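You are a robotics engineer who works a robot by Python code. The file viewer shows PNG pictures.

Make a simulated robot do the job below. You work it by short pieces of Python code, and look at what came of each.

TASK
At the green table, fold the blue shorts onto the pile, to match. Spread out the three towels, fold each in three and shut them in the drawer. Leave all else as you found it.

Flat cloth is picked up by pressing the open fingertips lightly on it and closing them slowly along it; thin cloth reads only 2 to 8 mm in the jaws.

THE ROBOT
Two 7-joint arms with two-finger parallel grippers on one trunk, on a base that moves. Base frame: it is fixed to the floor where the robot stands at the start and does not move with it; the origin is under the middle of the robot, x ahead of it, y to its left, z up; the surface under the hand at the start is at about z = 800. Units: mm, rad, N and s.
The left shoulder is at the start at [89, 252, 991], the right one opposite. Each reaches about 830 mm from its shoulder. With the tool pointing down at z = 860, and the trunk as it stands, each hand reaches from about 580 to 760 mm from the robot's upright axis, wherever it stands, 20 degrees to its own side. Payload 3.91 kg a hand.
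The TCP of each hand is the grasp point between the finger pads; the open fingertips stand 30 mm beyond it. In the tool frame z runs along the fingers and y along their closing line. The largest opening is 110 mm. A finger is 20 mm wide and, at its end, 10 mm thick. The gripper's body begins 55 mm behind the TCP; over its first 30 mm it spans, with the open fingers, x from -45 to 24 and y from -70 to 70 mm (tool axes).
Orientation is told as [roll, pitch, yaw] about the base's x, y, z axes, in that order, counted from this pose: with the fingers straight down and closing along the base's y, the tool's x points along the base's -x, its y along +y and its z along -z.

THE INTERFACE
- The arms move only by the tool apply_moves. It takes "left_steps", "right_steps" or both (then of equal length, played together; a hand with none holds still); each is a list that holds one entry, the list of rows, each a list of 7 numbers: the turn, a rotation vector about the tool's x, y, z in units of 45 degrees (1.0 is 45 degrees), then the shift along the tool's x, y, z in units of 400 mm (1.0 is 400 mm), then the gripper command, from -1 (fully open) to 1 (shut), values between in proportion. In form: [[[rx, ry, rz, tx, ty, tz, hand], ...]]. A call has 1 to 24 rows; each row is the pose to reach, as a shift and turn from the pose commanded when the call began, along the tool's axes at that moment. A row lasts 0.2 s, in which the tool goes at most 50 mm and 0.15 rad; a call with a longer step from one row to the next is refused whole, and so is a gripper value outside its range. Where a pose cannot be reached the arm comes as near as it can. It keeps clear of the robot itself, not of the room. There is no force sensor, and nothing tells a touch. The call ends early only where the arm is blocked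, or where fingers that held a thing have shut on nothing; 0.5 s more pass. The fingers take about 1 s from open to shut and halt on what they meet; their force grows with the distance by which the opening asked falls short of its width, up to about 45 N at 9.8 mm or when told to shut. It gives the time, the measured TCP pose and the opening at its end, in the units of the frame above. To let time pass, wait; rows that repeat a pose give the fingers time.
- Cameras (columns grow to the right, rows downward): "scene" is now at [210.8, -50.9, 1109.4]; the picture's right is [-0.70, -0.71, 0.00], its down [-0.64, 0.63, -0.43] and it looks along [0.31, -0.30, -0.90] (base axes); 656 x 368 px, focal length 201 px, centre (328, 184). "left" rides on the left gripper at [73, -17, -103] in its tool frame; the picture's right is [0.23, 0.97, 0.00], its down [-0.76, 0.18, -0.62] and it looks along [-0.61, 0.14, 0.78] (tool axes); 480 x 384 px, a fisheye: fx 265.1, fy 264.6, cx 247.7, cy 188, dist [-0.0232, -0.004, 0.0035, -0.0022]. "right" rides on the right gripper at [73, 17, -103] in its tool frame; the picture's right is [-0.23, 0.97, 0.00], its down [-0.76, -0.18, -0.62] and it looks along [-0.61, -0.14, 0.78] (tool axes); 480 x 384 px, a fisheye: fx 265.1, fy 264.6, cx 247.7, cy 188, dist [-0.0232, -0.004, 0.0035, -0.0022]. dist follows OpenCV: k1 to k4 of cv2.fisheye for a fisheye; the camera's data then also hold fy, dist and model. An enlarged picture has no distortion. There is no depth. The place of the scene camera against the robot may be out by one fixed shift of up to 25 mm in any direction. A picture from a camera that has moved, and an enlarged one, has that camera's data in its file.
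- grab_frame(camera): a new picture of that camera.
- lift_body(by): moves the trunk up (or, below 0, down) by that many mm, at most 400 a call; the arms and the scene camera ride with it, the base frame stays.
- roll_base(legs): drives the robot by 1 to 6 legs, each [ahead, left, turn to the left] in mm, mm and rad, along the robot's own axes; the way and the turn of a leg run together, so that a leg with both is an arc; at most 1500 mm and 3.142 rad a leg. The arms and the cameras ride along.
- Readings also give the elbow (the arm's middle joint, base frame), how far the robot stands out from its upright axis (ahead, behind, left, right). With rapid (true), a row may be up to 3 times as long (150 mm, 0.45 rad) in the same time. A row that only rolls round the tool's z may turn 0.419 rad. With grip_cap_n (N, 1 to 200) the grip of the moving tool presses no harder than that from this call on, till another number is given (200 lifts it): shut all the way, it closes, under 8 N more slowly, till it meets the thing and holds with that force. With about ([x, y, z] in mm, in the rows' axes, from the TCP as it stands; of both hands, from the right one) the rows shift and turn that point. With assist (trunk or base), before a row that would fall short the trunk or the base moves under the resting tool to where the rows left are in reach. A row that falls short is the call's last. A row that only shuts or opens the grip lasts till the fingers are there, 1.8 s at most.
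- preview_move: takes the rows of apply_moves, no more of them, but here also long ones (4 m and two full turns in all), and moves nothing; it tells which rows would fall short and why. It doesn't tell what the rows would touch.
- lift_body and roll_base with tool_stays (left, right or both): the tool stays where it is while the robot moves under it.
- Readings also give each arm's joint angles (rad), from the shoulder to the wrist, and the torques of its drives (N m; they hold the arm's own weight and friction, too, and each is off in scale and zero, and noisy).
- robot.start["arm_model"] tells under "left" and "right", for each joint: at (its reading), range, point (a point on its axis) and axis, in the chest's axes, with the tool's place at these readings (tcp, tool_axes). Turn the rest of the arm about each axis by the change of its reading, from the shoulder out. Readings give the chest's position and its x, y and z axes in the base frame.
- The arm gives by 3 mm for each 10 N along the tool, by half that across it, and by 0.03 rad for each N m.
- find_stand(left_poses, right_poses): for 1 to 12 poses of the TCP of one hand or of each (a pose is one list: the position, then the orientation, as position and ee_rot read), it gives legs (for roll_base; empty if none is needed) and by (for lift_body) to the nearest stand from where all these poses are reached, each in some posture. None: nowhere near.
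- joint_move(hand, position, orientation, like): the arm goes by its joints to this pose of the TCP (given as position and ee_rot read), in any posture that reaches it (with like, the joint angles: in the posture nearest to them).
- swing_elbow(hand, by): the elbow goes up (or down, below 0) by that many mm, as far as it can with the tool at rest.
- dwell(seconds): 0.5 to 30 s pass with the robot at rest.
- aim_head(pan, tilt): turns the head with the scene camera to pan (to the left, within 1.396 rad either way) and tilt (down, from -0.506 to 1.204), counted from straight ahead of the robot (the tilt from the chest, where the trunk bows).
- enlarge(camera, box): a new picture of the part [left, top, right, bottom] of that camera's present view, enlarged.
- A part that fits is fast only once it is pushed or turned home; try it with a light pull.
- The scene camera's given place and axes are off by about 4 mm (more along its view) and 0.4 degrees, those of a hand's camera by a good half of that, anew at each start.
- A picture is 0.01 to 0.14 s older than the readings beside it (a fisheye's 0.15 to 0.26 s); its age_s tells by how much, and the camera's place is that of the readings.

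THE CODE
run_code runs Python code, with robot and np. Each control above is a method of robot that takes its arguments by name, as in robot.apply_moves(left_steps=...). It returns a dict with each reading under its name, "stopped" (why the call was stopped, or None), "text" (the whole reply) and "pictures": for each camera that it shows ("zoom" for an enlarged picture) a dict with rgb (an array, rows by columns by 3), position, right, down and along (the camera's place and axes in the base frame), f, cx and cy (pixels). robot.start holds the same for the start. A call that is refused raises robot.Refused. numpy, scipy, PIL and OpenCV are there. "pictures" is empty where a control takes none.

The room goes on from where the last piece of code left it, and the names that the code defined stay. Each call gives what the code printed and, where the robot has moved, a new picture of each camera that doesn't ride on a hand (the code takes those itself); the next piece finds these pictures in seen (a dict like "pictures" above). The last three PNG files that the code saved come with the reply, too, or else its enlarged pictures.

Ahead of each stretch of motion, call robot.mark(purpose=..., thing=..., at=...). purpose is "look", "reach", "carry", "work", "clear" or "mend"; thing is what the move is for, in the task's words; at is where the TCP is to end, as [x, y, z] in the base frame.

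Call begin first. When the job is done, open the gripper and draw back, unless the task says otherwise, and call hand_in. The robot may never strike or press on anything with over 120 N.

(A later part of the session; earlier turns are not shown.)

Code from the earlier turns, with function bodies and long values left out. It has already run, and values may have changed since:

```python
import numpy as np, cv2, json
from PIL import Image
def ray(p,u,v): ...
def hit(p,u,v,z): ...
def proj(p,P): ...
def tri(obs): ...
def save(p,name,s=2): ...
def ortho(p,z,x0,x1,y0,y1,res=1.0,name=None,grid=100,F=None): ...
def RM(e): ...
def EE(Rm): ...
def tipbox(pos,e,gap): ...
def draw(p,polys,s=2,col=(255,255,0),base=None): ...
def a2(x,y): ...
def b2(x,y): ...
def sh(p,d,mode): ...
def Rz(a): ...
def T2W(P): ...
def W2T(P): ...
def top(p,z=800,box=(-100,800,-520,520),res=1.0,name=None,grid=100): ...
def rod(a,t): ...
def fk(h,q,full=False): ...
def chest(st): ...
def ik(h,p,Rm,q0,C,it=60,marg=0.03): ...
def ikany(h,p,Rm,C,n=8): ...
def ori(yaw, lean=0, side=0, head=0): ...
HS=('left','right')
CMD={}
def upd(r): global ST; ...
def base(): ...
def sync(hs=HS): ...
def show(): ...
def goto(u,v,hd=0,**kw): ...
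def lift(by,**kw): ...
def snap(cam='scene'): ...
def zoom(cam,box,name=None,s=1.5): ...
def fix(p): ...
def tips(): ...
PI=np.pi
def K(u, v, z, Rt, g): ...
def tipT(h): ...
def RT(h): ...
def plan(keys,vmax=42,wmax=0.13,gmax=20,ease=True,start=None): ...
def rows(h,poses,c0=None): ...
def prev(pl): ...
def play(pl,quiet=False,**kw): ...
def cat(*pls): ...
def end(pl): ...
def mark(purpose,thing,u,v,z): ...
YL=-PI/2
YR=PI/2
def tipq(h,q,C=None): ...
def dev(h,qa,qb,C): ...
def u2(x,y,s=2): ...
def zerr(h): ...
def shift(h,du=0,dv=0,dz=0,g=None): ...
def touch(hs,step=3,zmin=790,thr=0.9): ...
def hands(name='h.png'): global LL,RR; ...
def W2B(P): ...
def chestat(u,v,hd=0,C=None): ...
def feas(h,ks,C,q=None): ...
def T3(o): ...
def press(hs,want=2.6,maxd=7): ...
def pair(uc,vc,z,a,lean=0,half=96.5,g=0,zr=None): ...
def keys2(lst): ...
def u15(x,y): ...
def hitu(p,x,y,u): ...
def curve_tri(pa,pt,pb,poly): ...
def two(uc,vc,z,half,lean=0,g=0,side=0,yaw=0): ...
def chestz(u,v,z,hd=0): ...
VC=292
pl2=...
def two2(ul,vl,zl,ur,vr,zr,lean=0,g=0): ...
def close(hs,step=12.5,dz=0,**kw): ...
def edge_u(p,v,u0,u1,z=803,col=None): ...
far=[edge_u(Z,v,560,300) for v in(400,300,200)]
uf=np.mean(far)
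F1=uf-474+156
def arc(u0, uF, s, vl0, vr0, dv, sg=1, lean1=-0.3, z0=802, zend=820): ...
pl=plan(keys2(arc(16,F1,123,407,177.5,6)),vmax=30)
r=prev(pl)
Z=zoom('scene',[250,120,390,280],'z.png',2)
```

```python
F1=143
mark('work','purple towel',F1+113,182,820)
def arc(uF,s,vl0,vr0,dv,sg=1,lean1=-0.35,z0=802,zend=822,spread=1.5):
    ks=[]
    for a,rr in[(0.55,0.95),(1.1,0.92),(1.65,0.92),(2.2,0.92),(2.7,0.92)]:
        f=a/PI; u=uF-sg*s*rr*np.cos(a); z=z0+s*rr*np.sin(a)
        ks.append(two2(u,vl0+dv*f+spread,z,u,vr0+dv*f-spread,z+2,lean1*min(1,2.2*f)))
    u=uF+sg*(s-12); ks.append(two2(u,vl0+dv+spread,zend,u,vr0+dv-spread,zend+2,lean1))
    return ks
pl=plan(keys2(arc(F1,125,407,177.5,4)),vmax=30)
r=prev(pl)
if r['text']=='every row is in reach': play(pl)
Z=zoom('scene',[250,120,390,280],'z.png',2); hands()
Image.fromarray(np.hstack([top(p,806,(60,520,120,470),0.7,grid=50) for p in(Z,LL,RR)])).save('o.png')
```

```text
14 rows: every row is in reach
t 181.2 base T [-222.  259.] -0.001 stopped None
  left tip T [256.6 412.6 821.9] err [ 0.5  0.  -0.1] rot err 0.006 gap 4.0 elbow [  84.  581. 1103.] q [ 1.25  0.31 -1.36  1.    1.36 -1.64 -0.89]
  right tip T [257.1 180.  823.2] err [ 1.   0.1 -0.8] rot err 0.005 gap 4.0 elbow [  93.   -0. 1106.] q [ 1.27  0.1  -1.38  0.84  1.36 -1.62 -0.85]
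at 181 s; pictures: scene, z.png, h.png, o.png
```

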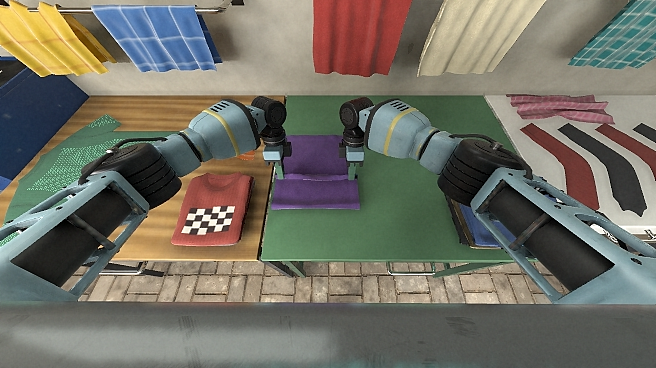

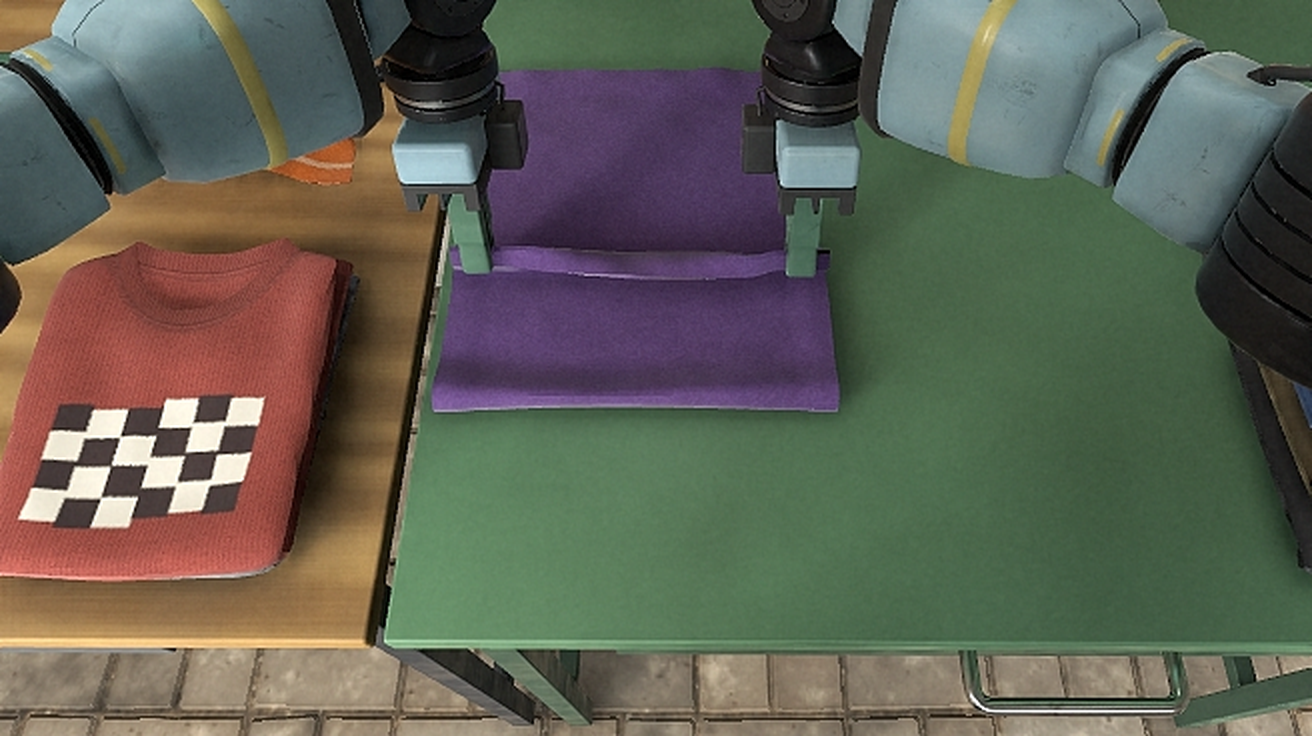

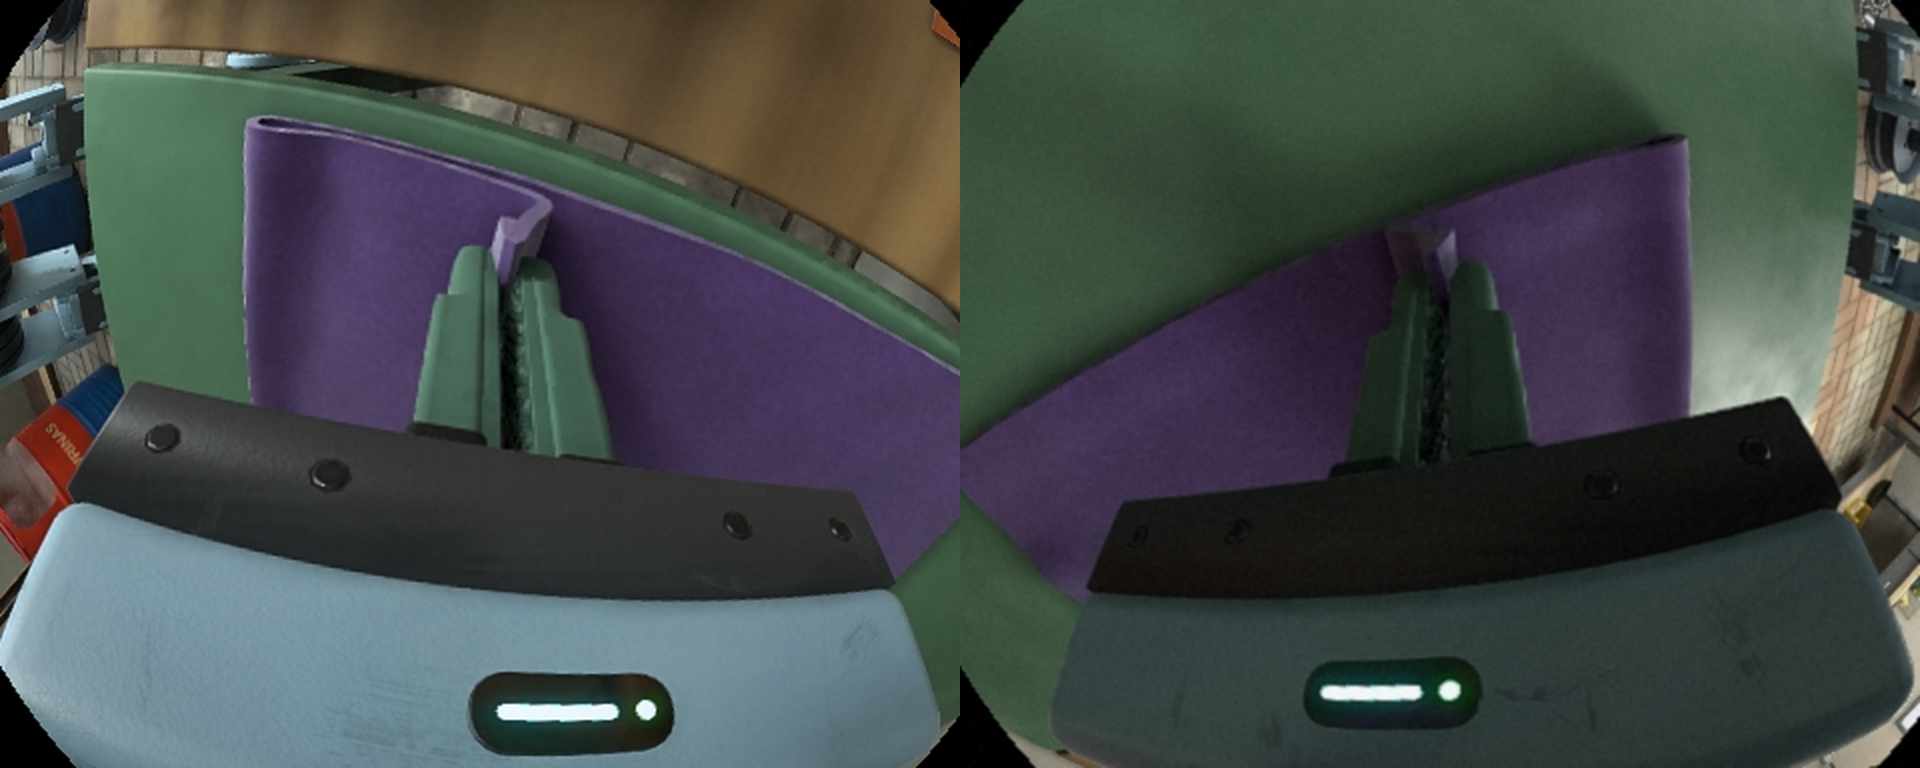

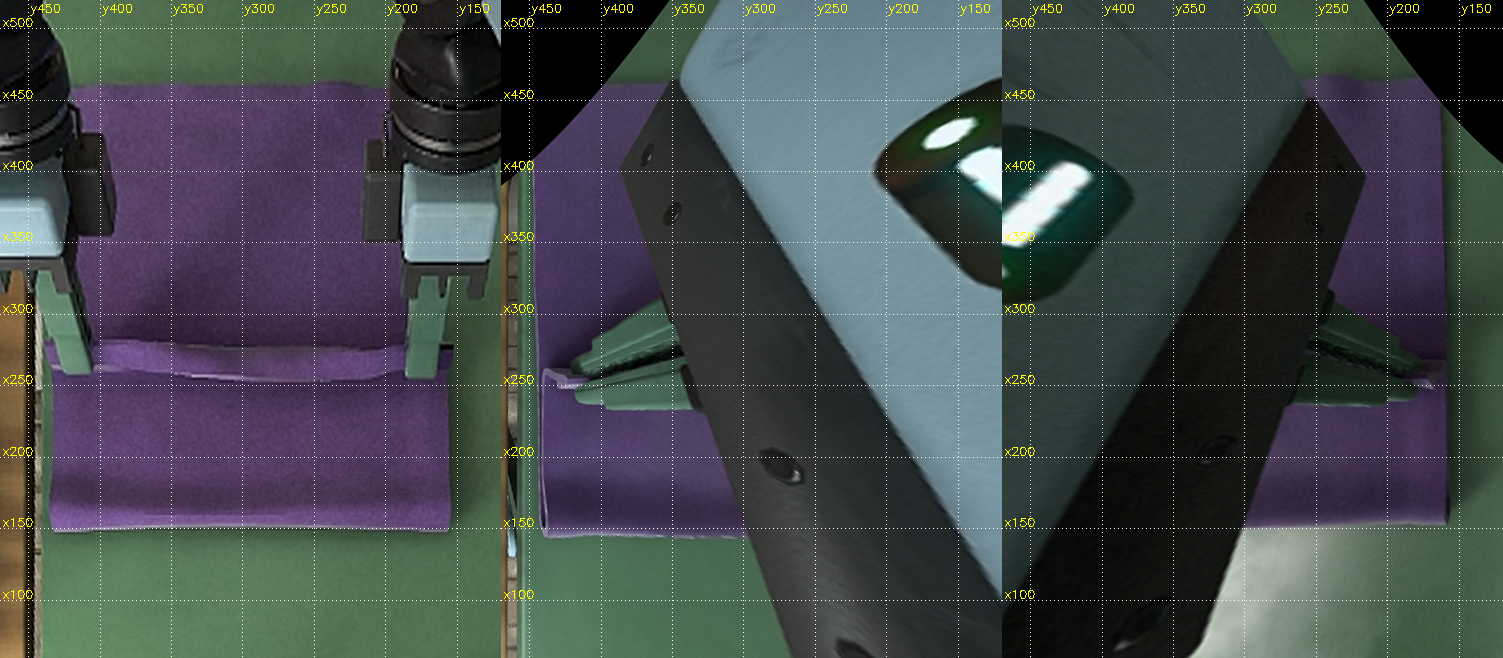

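```python
def release(sg,stroke=52,zl=811,zr=813,lean=(0.3,0.2,0.1),up=45,inward=12,pull=6):
    a=tipT('left');b=tipT('right'); u=(a[0]+b[0])/2; du=(a[0]-b[0])/2
    f=lambda d,dz,l,g,w:two2(u+du+sg*d,a[1]-w,zl+dz,u-du+sg*d,b[1]+w,zr+dz,-sg*l,g)
    return plan(keys2([f(pull,1,lean[0],0,0),f(pull+12,1,lean[1],26,0),f(pull+stroke,0,lean[2],30,inward),f(pull+stroke+12,up,0,36,inward)]),vmax=18,wmax=0.1,gmax=14)
pl=release(+1)
r=prev(pl)
mark('clear','purple towel',326,192,858)
if r['text']=='every row is in reach': play(pl)
Z=zoom('scene',[250,120,390,230],'z.png',2); hands()
Image.fromarray(np.hstack([top(p,806,(60,520,120,470),0.7,grid=50) for p in(Z,LL,RR)])).save('o.png')
```

```text
9 rows: every row is in reach
t 183.6 base T [-222.  258.] -0.001 stopped None
  left tip T [326.5 401.6 855.5] err [ 0.6  1.  -0.5] rot err 0.003 gap 35.2 elbow [  91.  594. 1126.] q [ 1.32  0.35 -1.38  1.13  1.2  -1.44 -0.79]
  right tip T [326.8 192.3 857.4] err [ 0.9  0.5 -0.6] rot err 0.006 gap 35.5 elbow [ 103.  -14. 1130.] q [ 1.35  0.14 -1.42  0.99  1.2  -1.44 -0.73]
at 184 s; pictures: scene, z.png, h.png, o.png
```

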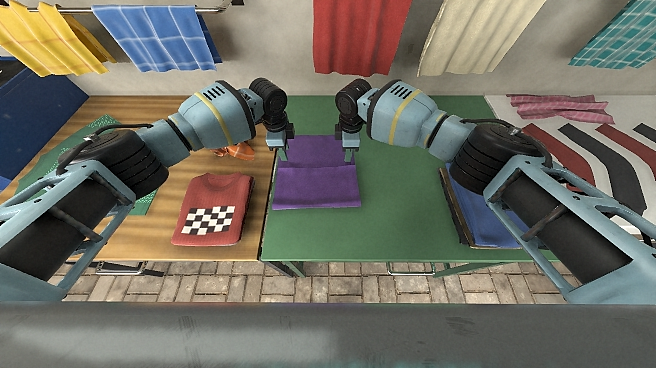

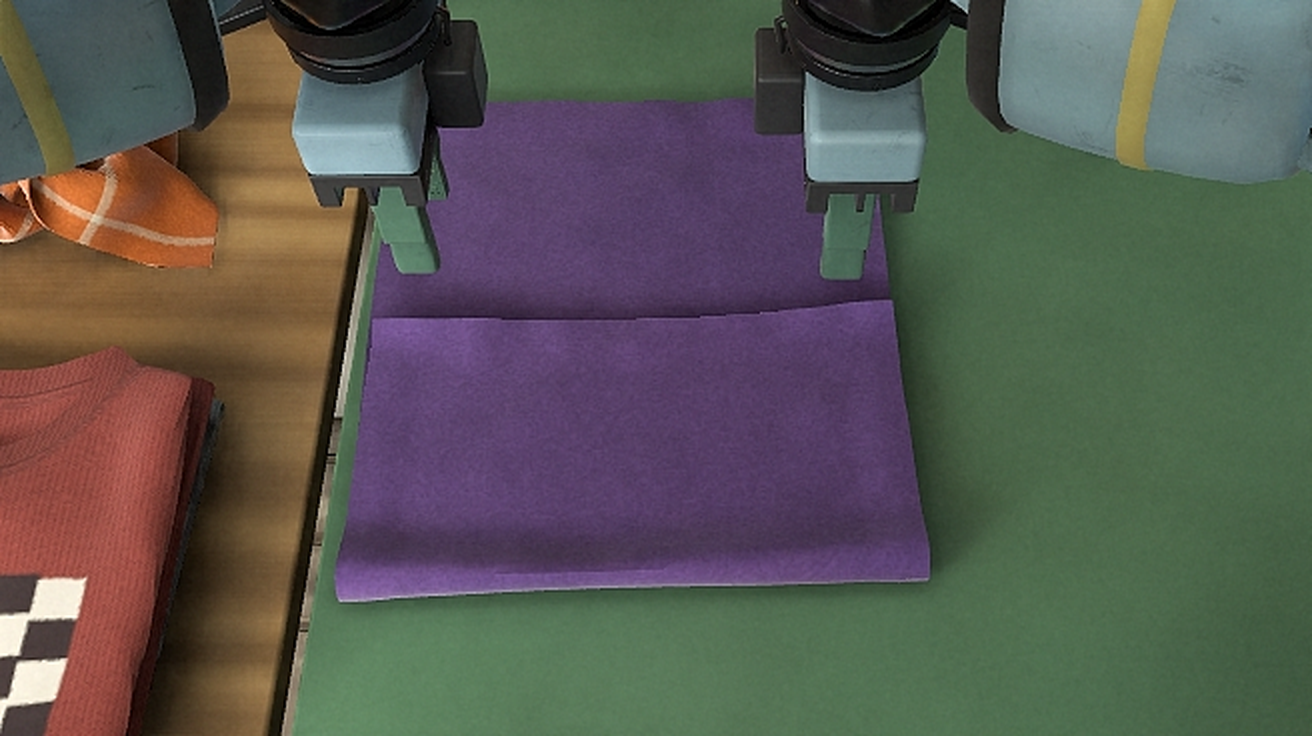

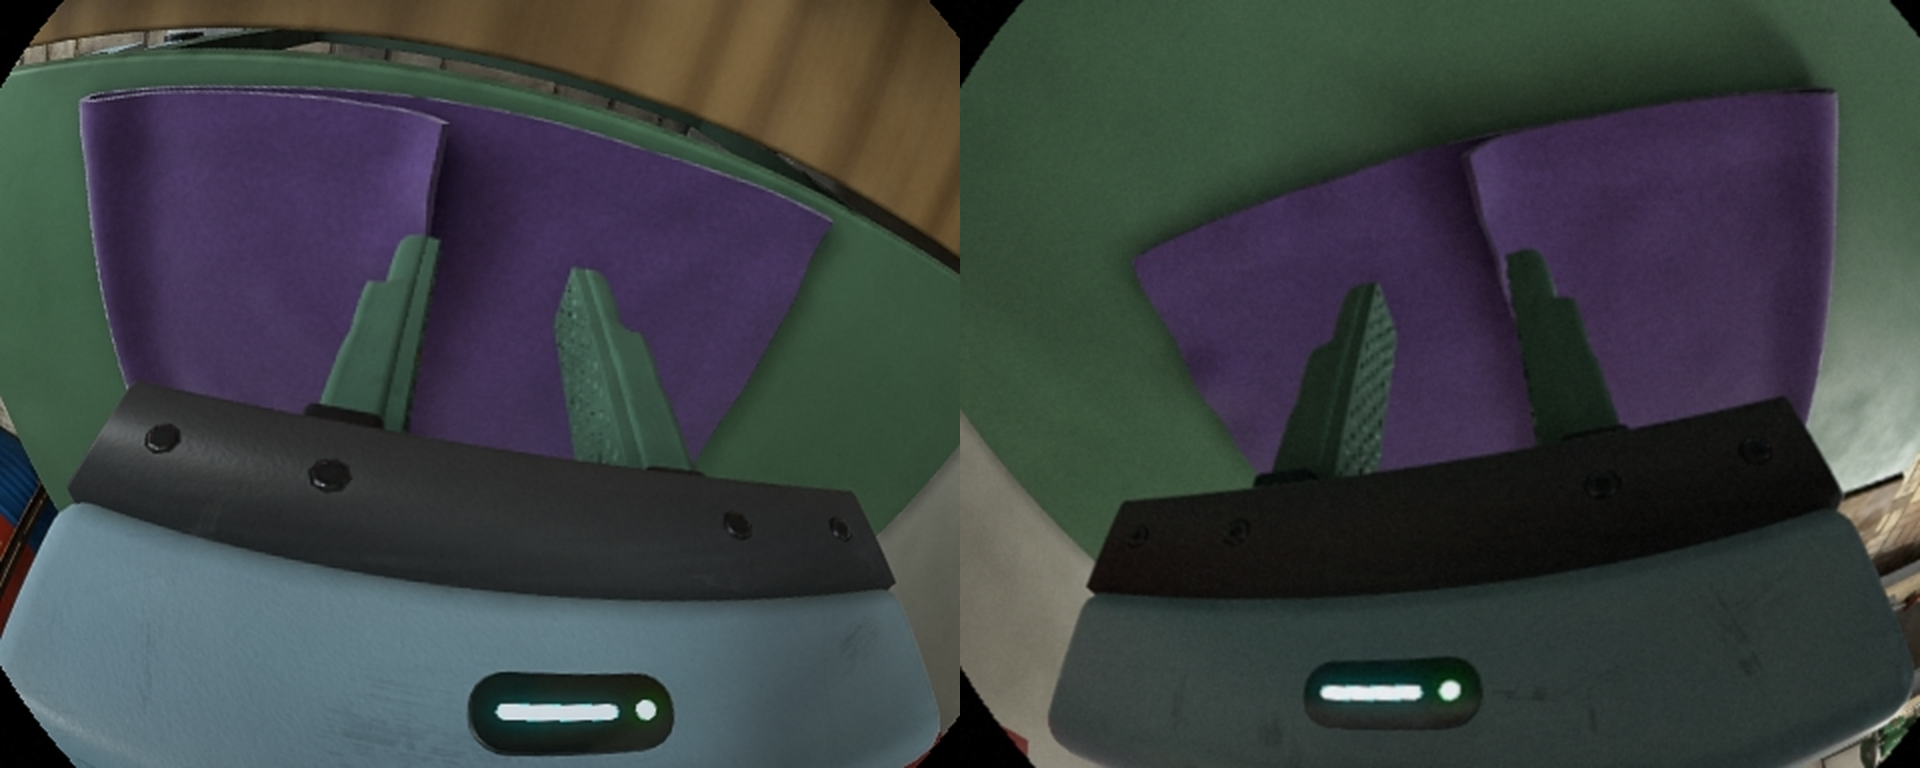

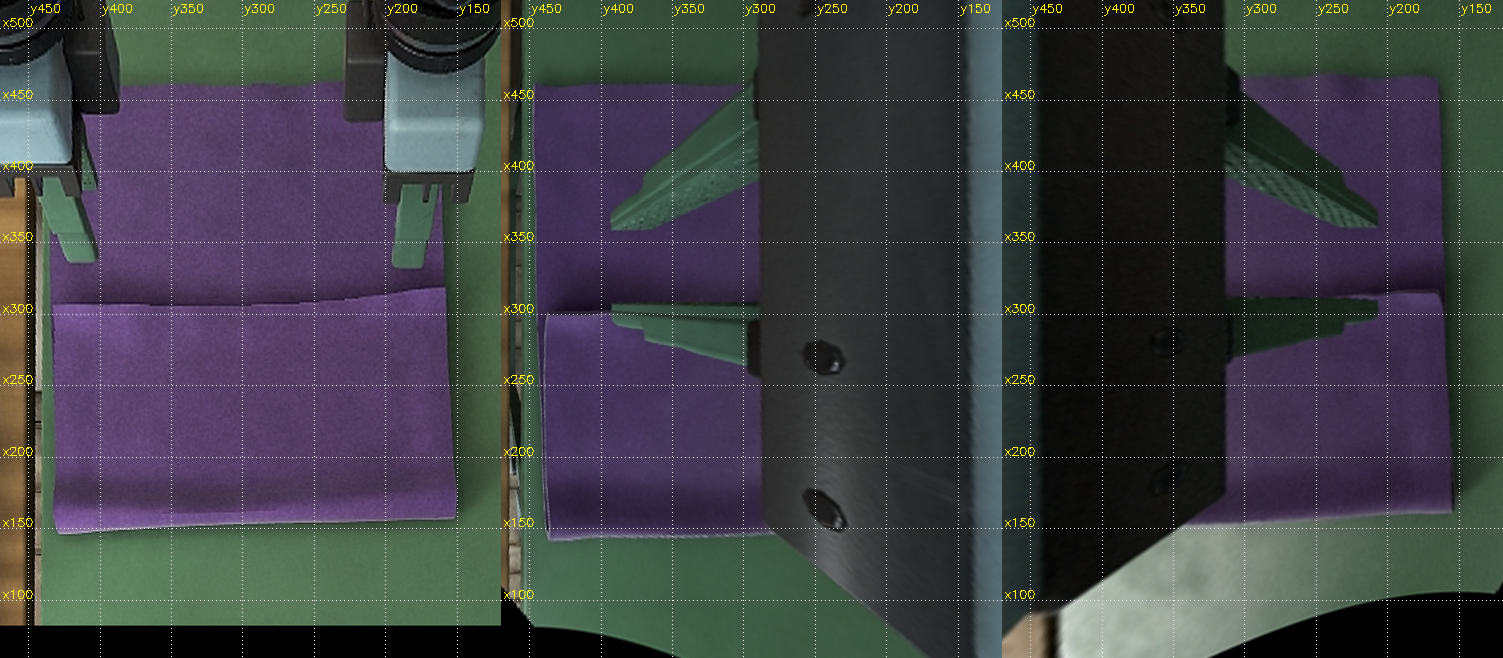

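```python
mark('reach','purple towel',451,186,800)
lift(-160,tool_stays='both')
pl=plan(keys2([two2(440,418,840,446,187,842,0,36),two2(445,420,799.5,451,186,802.5,0,36)]),vmax=28)
F2=315
pl2=plan(keys2(arc(F2,120,420,186,-3,sg=-1,lean1=0.35,zend=826)),start=end(pl))
r=prev(cat(pl,pl2))
if r['text']=='every row is in reach':
    play(pl,quiet=True); print([round(zerr(h),1) for h in HS])
    press(HS,2.2); close(HS)
hands(); Z=zoom('scene',[250,110,400,230],'z.png',2)
Image.fromarray(np.hstack([top(p,806,(60,520,120,470),0.7,grid=50) for p in(Z,LL,RR)])).save('o.png')
```

```text
chest [273.7, 77.3, 1090.5] [0.8019, -0.2996, -0.5169] None
18 rows: every row is in reach
[np.float64(-0.1), np.float64(0.7)]
press {'left': (np.float64(797.3), np.float64(1.8)), 'right': (np.float64(801.0), np.float64(2.0))}
t 191.5 base T [-222.  258.] -0.001 stopped None
  left tip T [444.4 420.1 799.1] err [-0.6  0.2  1.8] rot err 0.006 gap 3.8 elbow [ 176.  573. 1012.] q [ 1.88  0.28 -1.26  0.92  1.25 -1.62 -0.96]
  right tip T [449.9 186.7 802.7] err [-1.1  0.7  1.7] rot err 0.003 gap 4.0 elbow [ 183.   32. 1027.] q [ 1.93  0.   -1.3   0.65  1.24 -1.58 -0.96]
at 191 s; pictures: scene, h.png, z.png, o.png
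```

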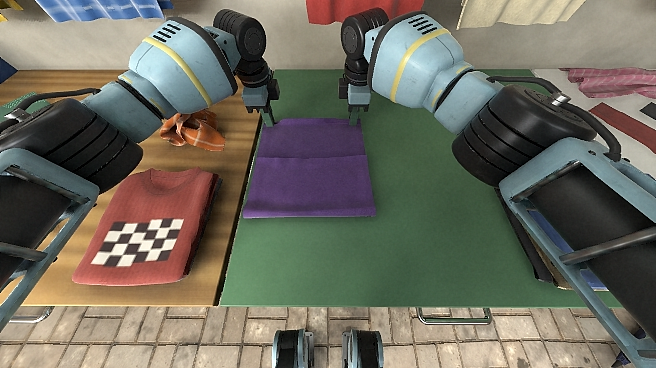

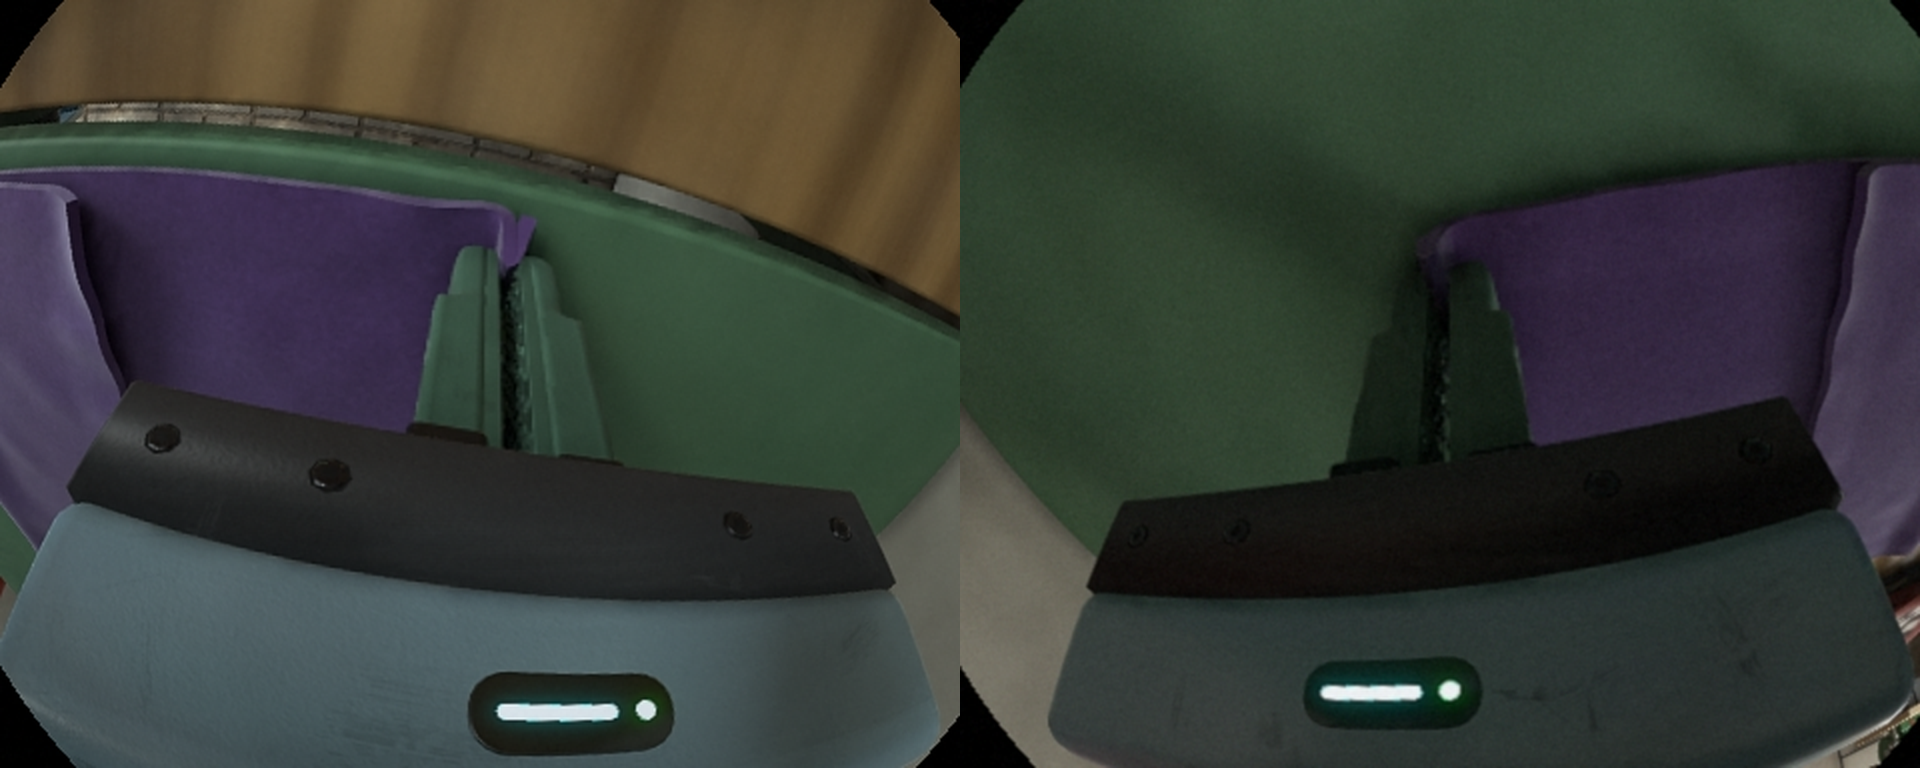

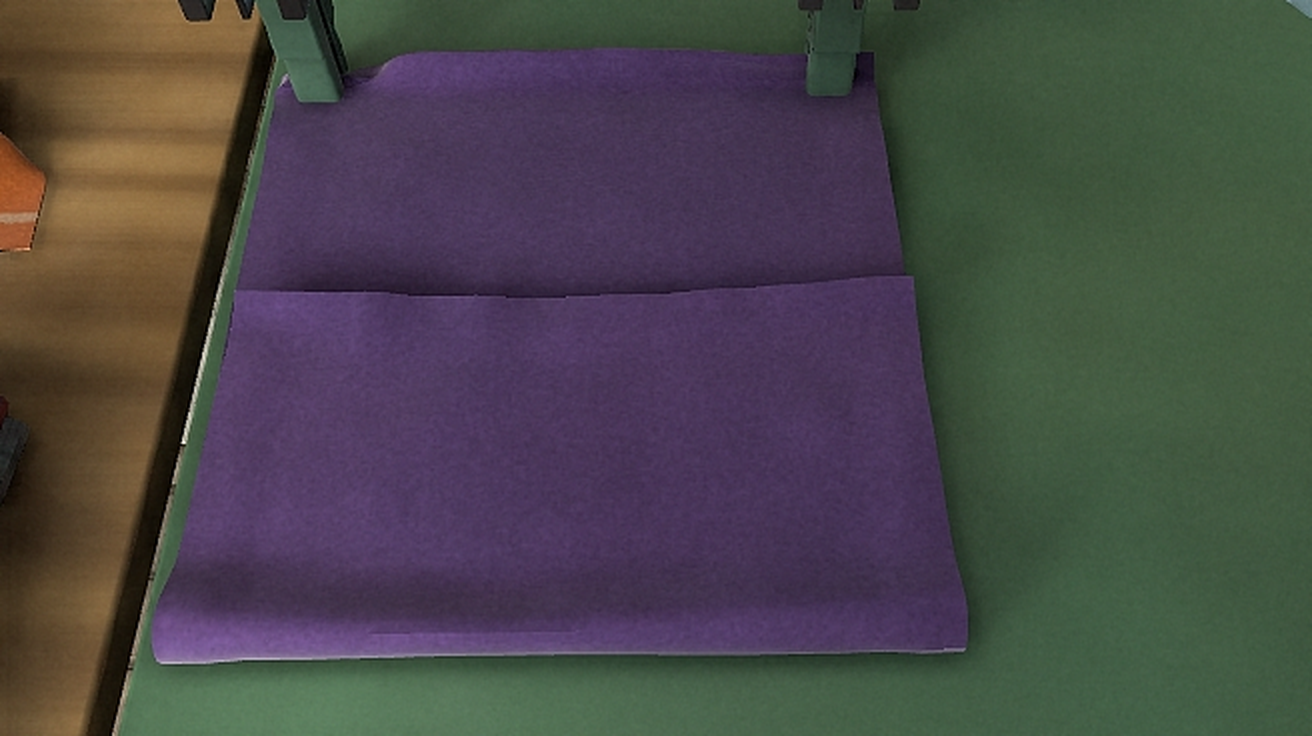

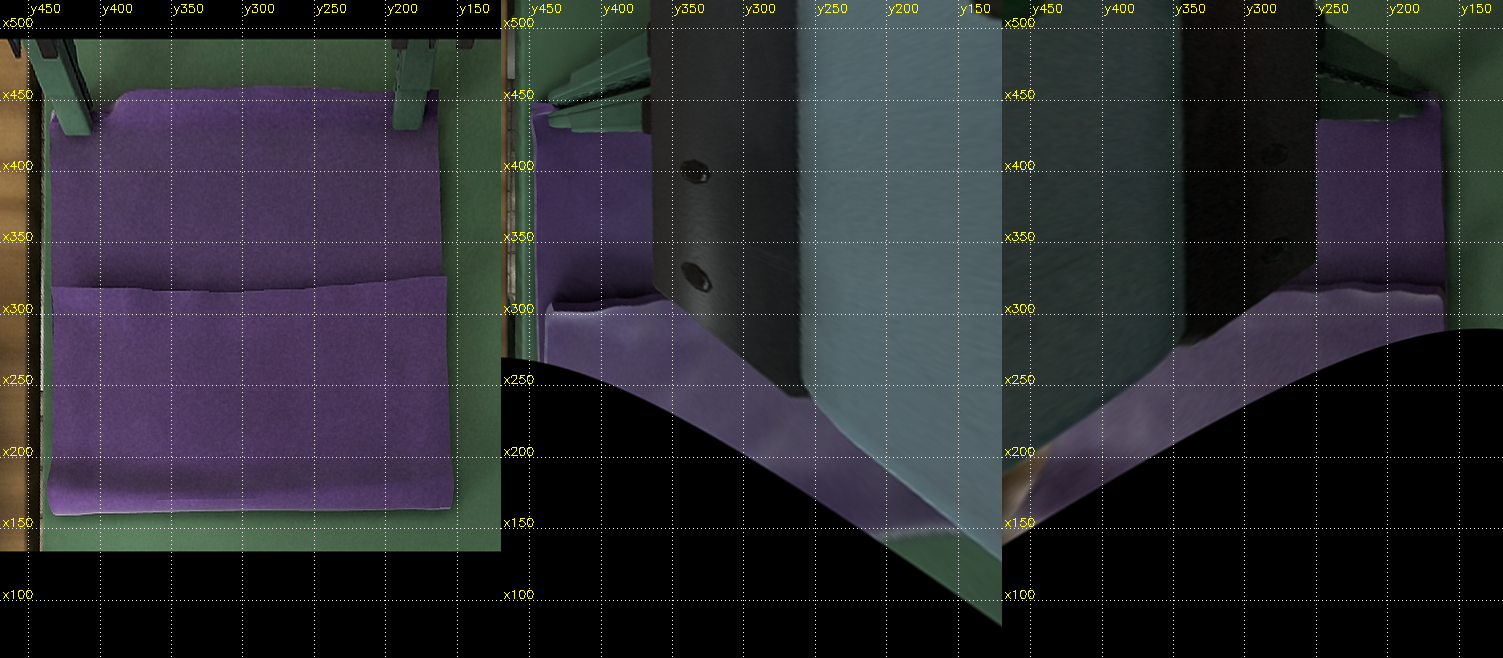

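```python
F2=320
mark('work','purple towel',F2-116,183,826)
pl=plan(keys2(arc(F2,128,420,186.5,-3,sg=-1,lean1=0.35,zend=826)),vmax=30)
r=prev(pl)
if r['text']=='every row is in reach': play(pl)
Z=zoom('scene',[230,130,400,240],'z.png',2); hands()
Image.fromarray(np.hstack([top(p,810,(60,420,120,470),0.7,grid=50) for p in(Z,LL,RR)])).save('o.png')
```

```text
14 rows: every row is in reach
t 194.7 base T [-222.  258.] -0.001 stopped None
  left tip T [203.1 418.  824.5] err [-0.8 -0.4 -1.5] rot err 0.006 gap 3.5 elbow [ 94. 722. 985.] q [ 1.7   0.78 -1.33  2.39  0.98 -1.72 -0.07]
  right tip T [203.2 181.9 826.9] err [-0.7 -0.1 -1.1] rot err 0.005 gap 4.0 elbow [ 154. -125. 1009.] q [ 1.87  0.49 -1.5   2.26  1.03 -1.73  0.13]
at 195 s; pictures: scene, z.png, h.png, o.png
```

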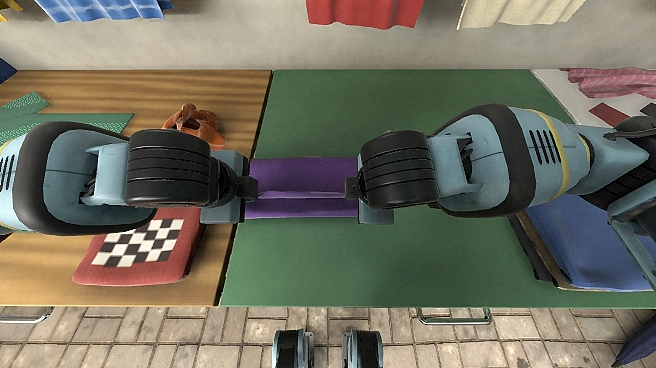

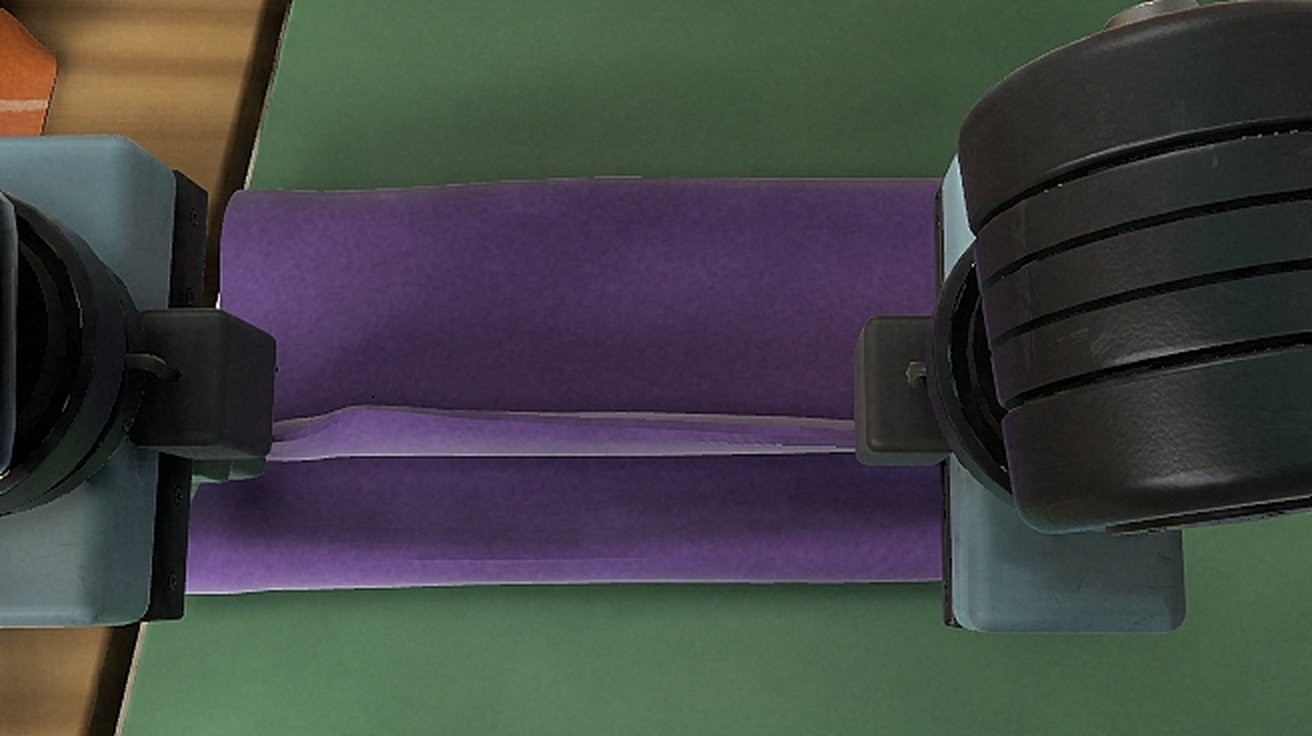

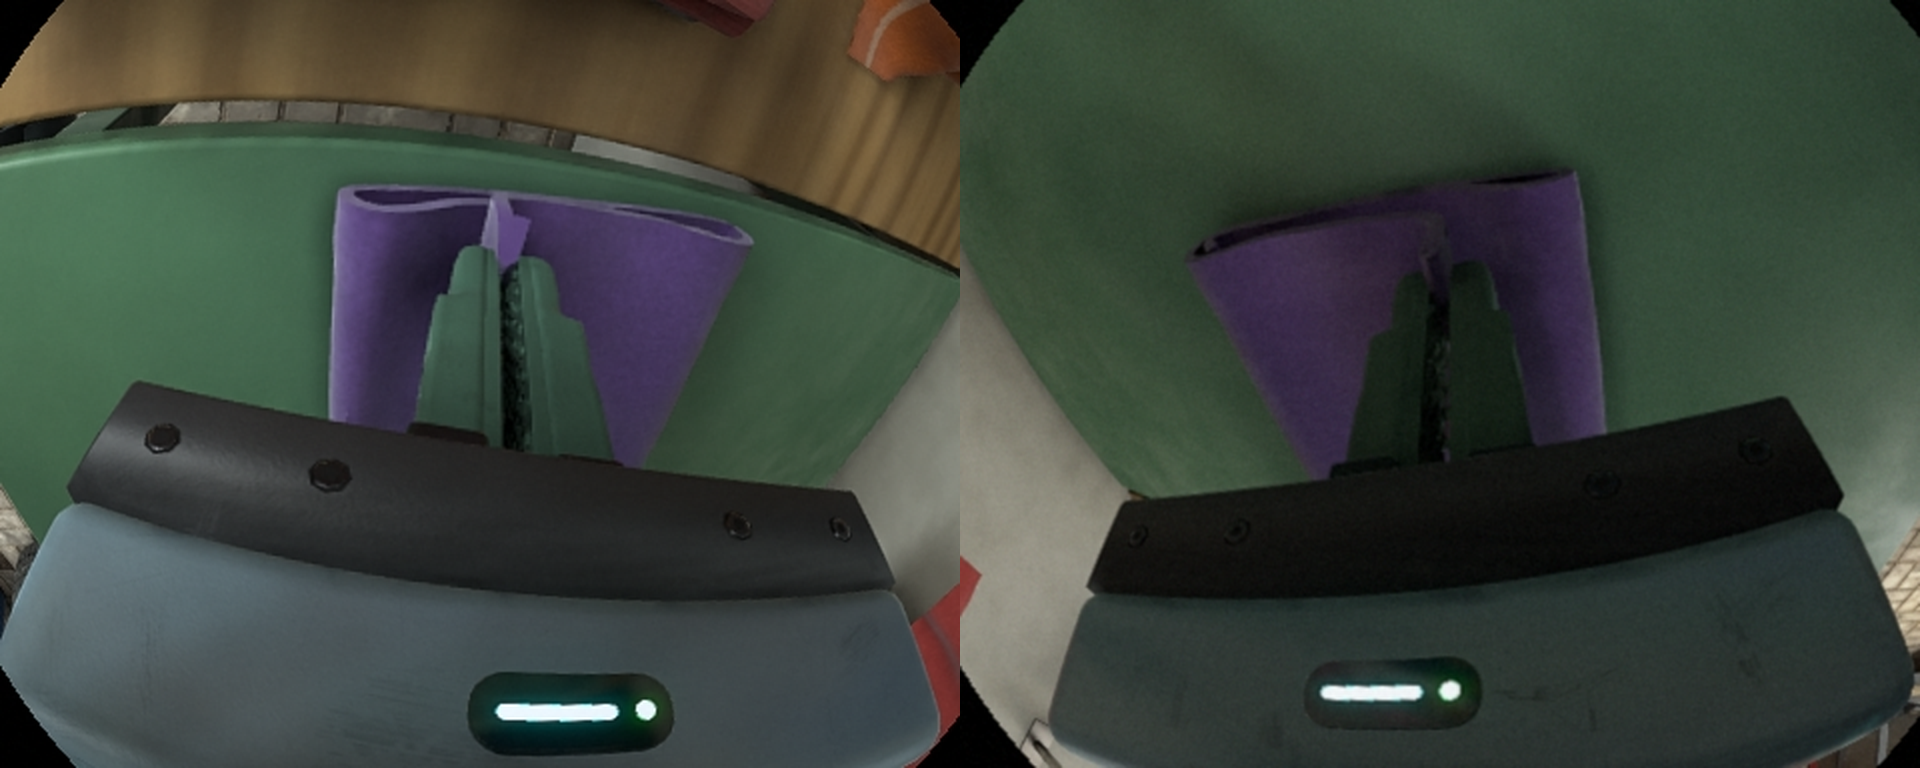

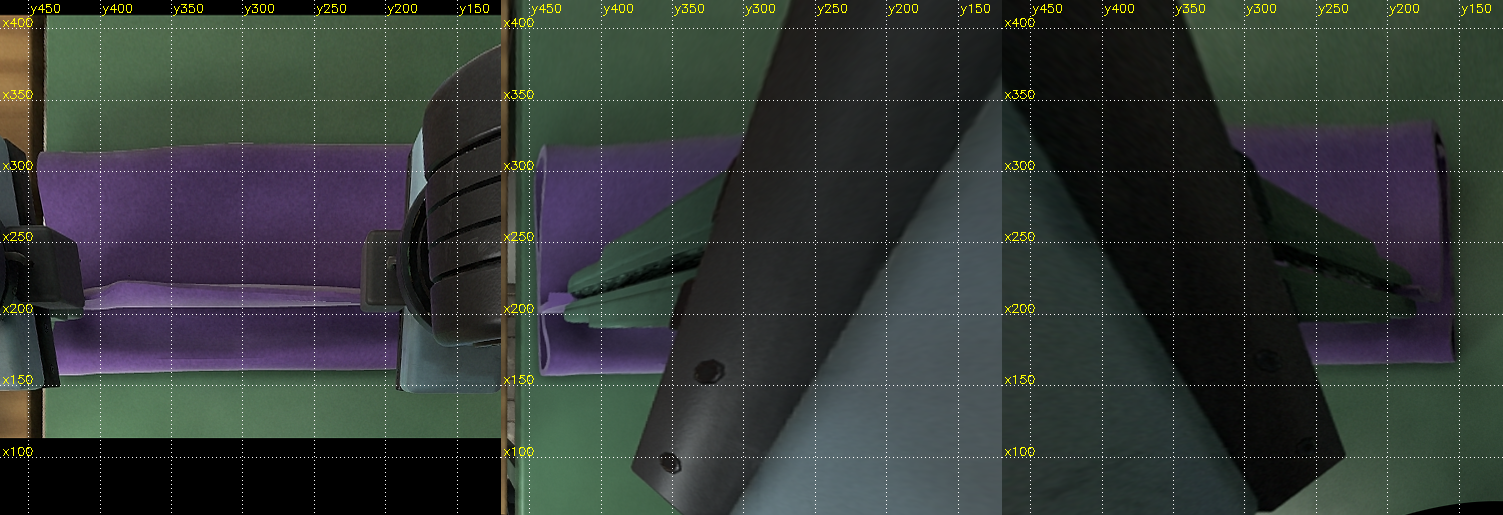

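```python
pl=release(-1,zl=820,zr=822,pull=4,stroke=50,inward=8,up=50)
r=prev(pl)
mark('clear','purple towel',137,190,872)
if r['text']=='every row is in reach': play(pl)
Z=zoom('scene',[230,130,400,240],'z.png',2); hands()
Image.fromarray(np.hstack([top(p,812,(60,420,120,470),0.7,grid=50) for p in(Z,LL,RR)])).save('o.png')
```

```text
9 rows: every row is in reach
t 196.9 base T [-222.  259.] -0.001 stopped None
  left tip T [137.7 409.9 868.6] err [-0.3 -0.6 -1.4] rot err 0.008 gap 35.5 elbow [ 116.  713. 1034.] q [ 1.91  0.74 -1.32  2.36  1.54 -1.75  0.04]
  right tip T [137.4 189.6 870.8] err [-0.7 -0.4 -1.2] rot err 0.003 gap 36.0 elbow [ 165. -114. 1049.] q [ 2.    0.45 -1.42  2.22  1.55 -1.71  0.19]
at 197 s; pictures: scene, z.png, h.png, o.png
```

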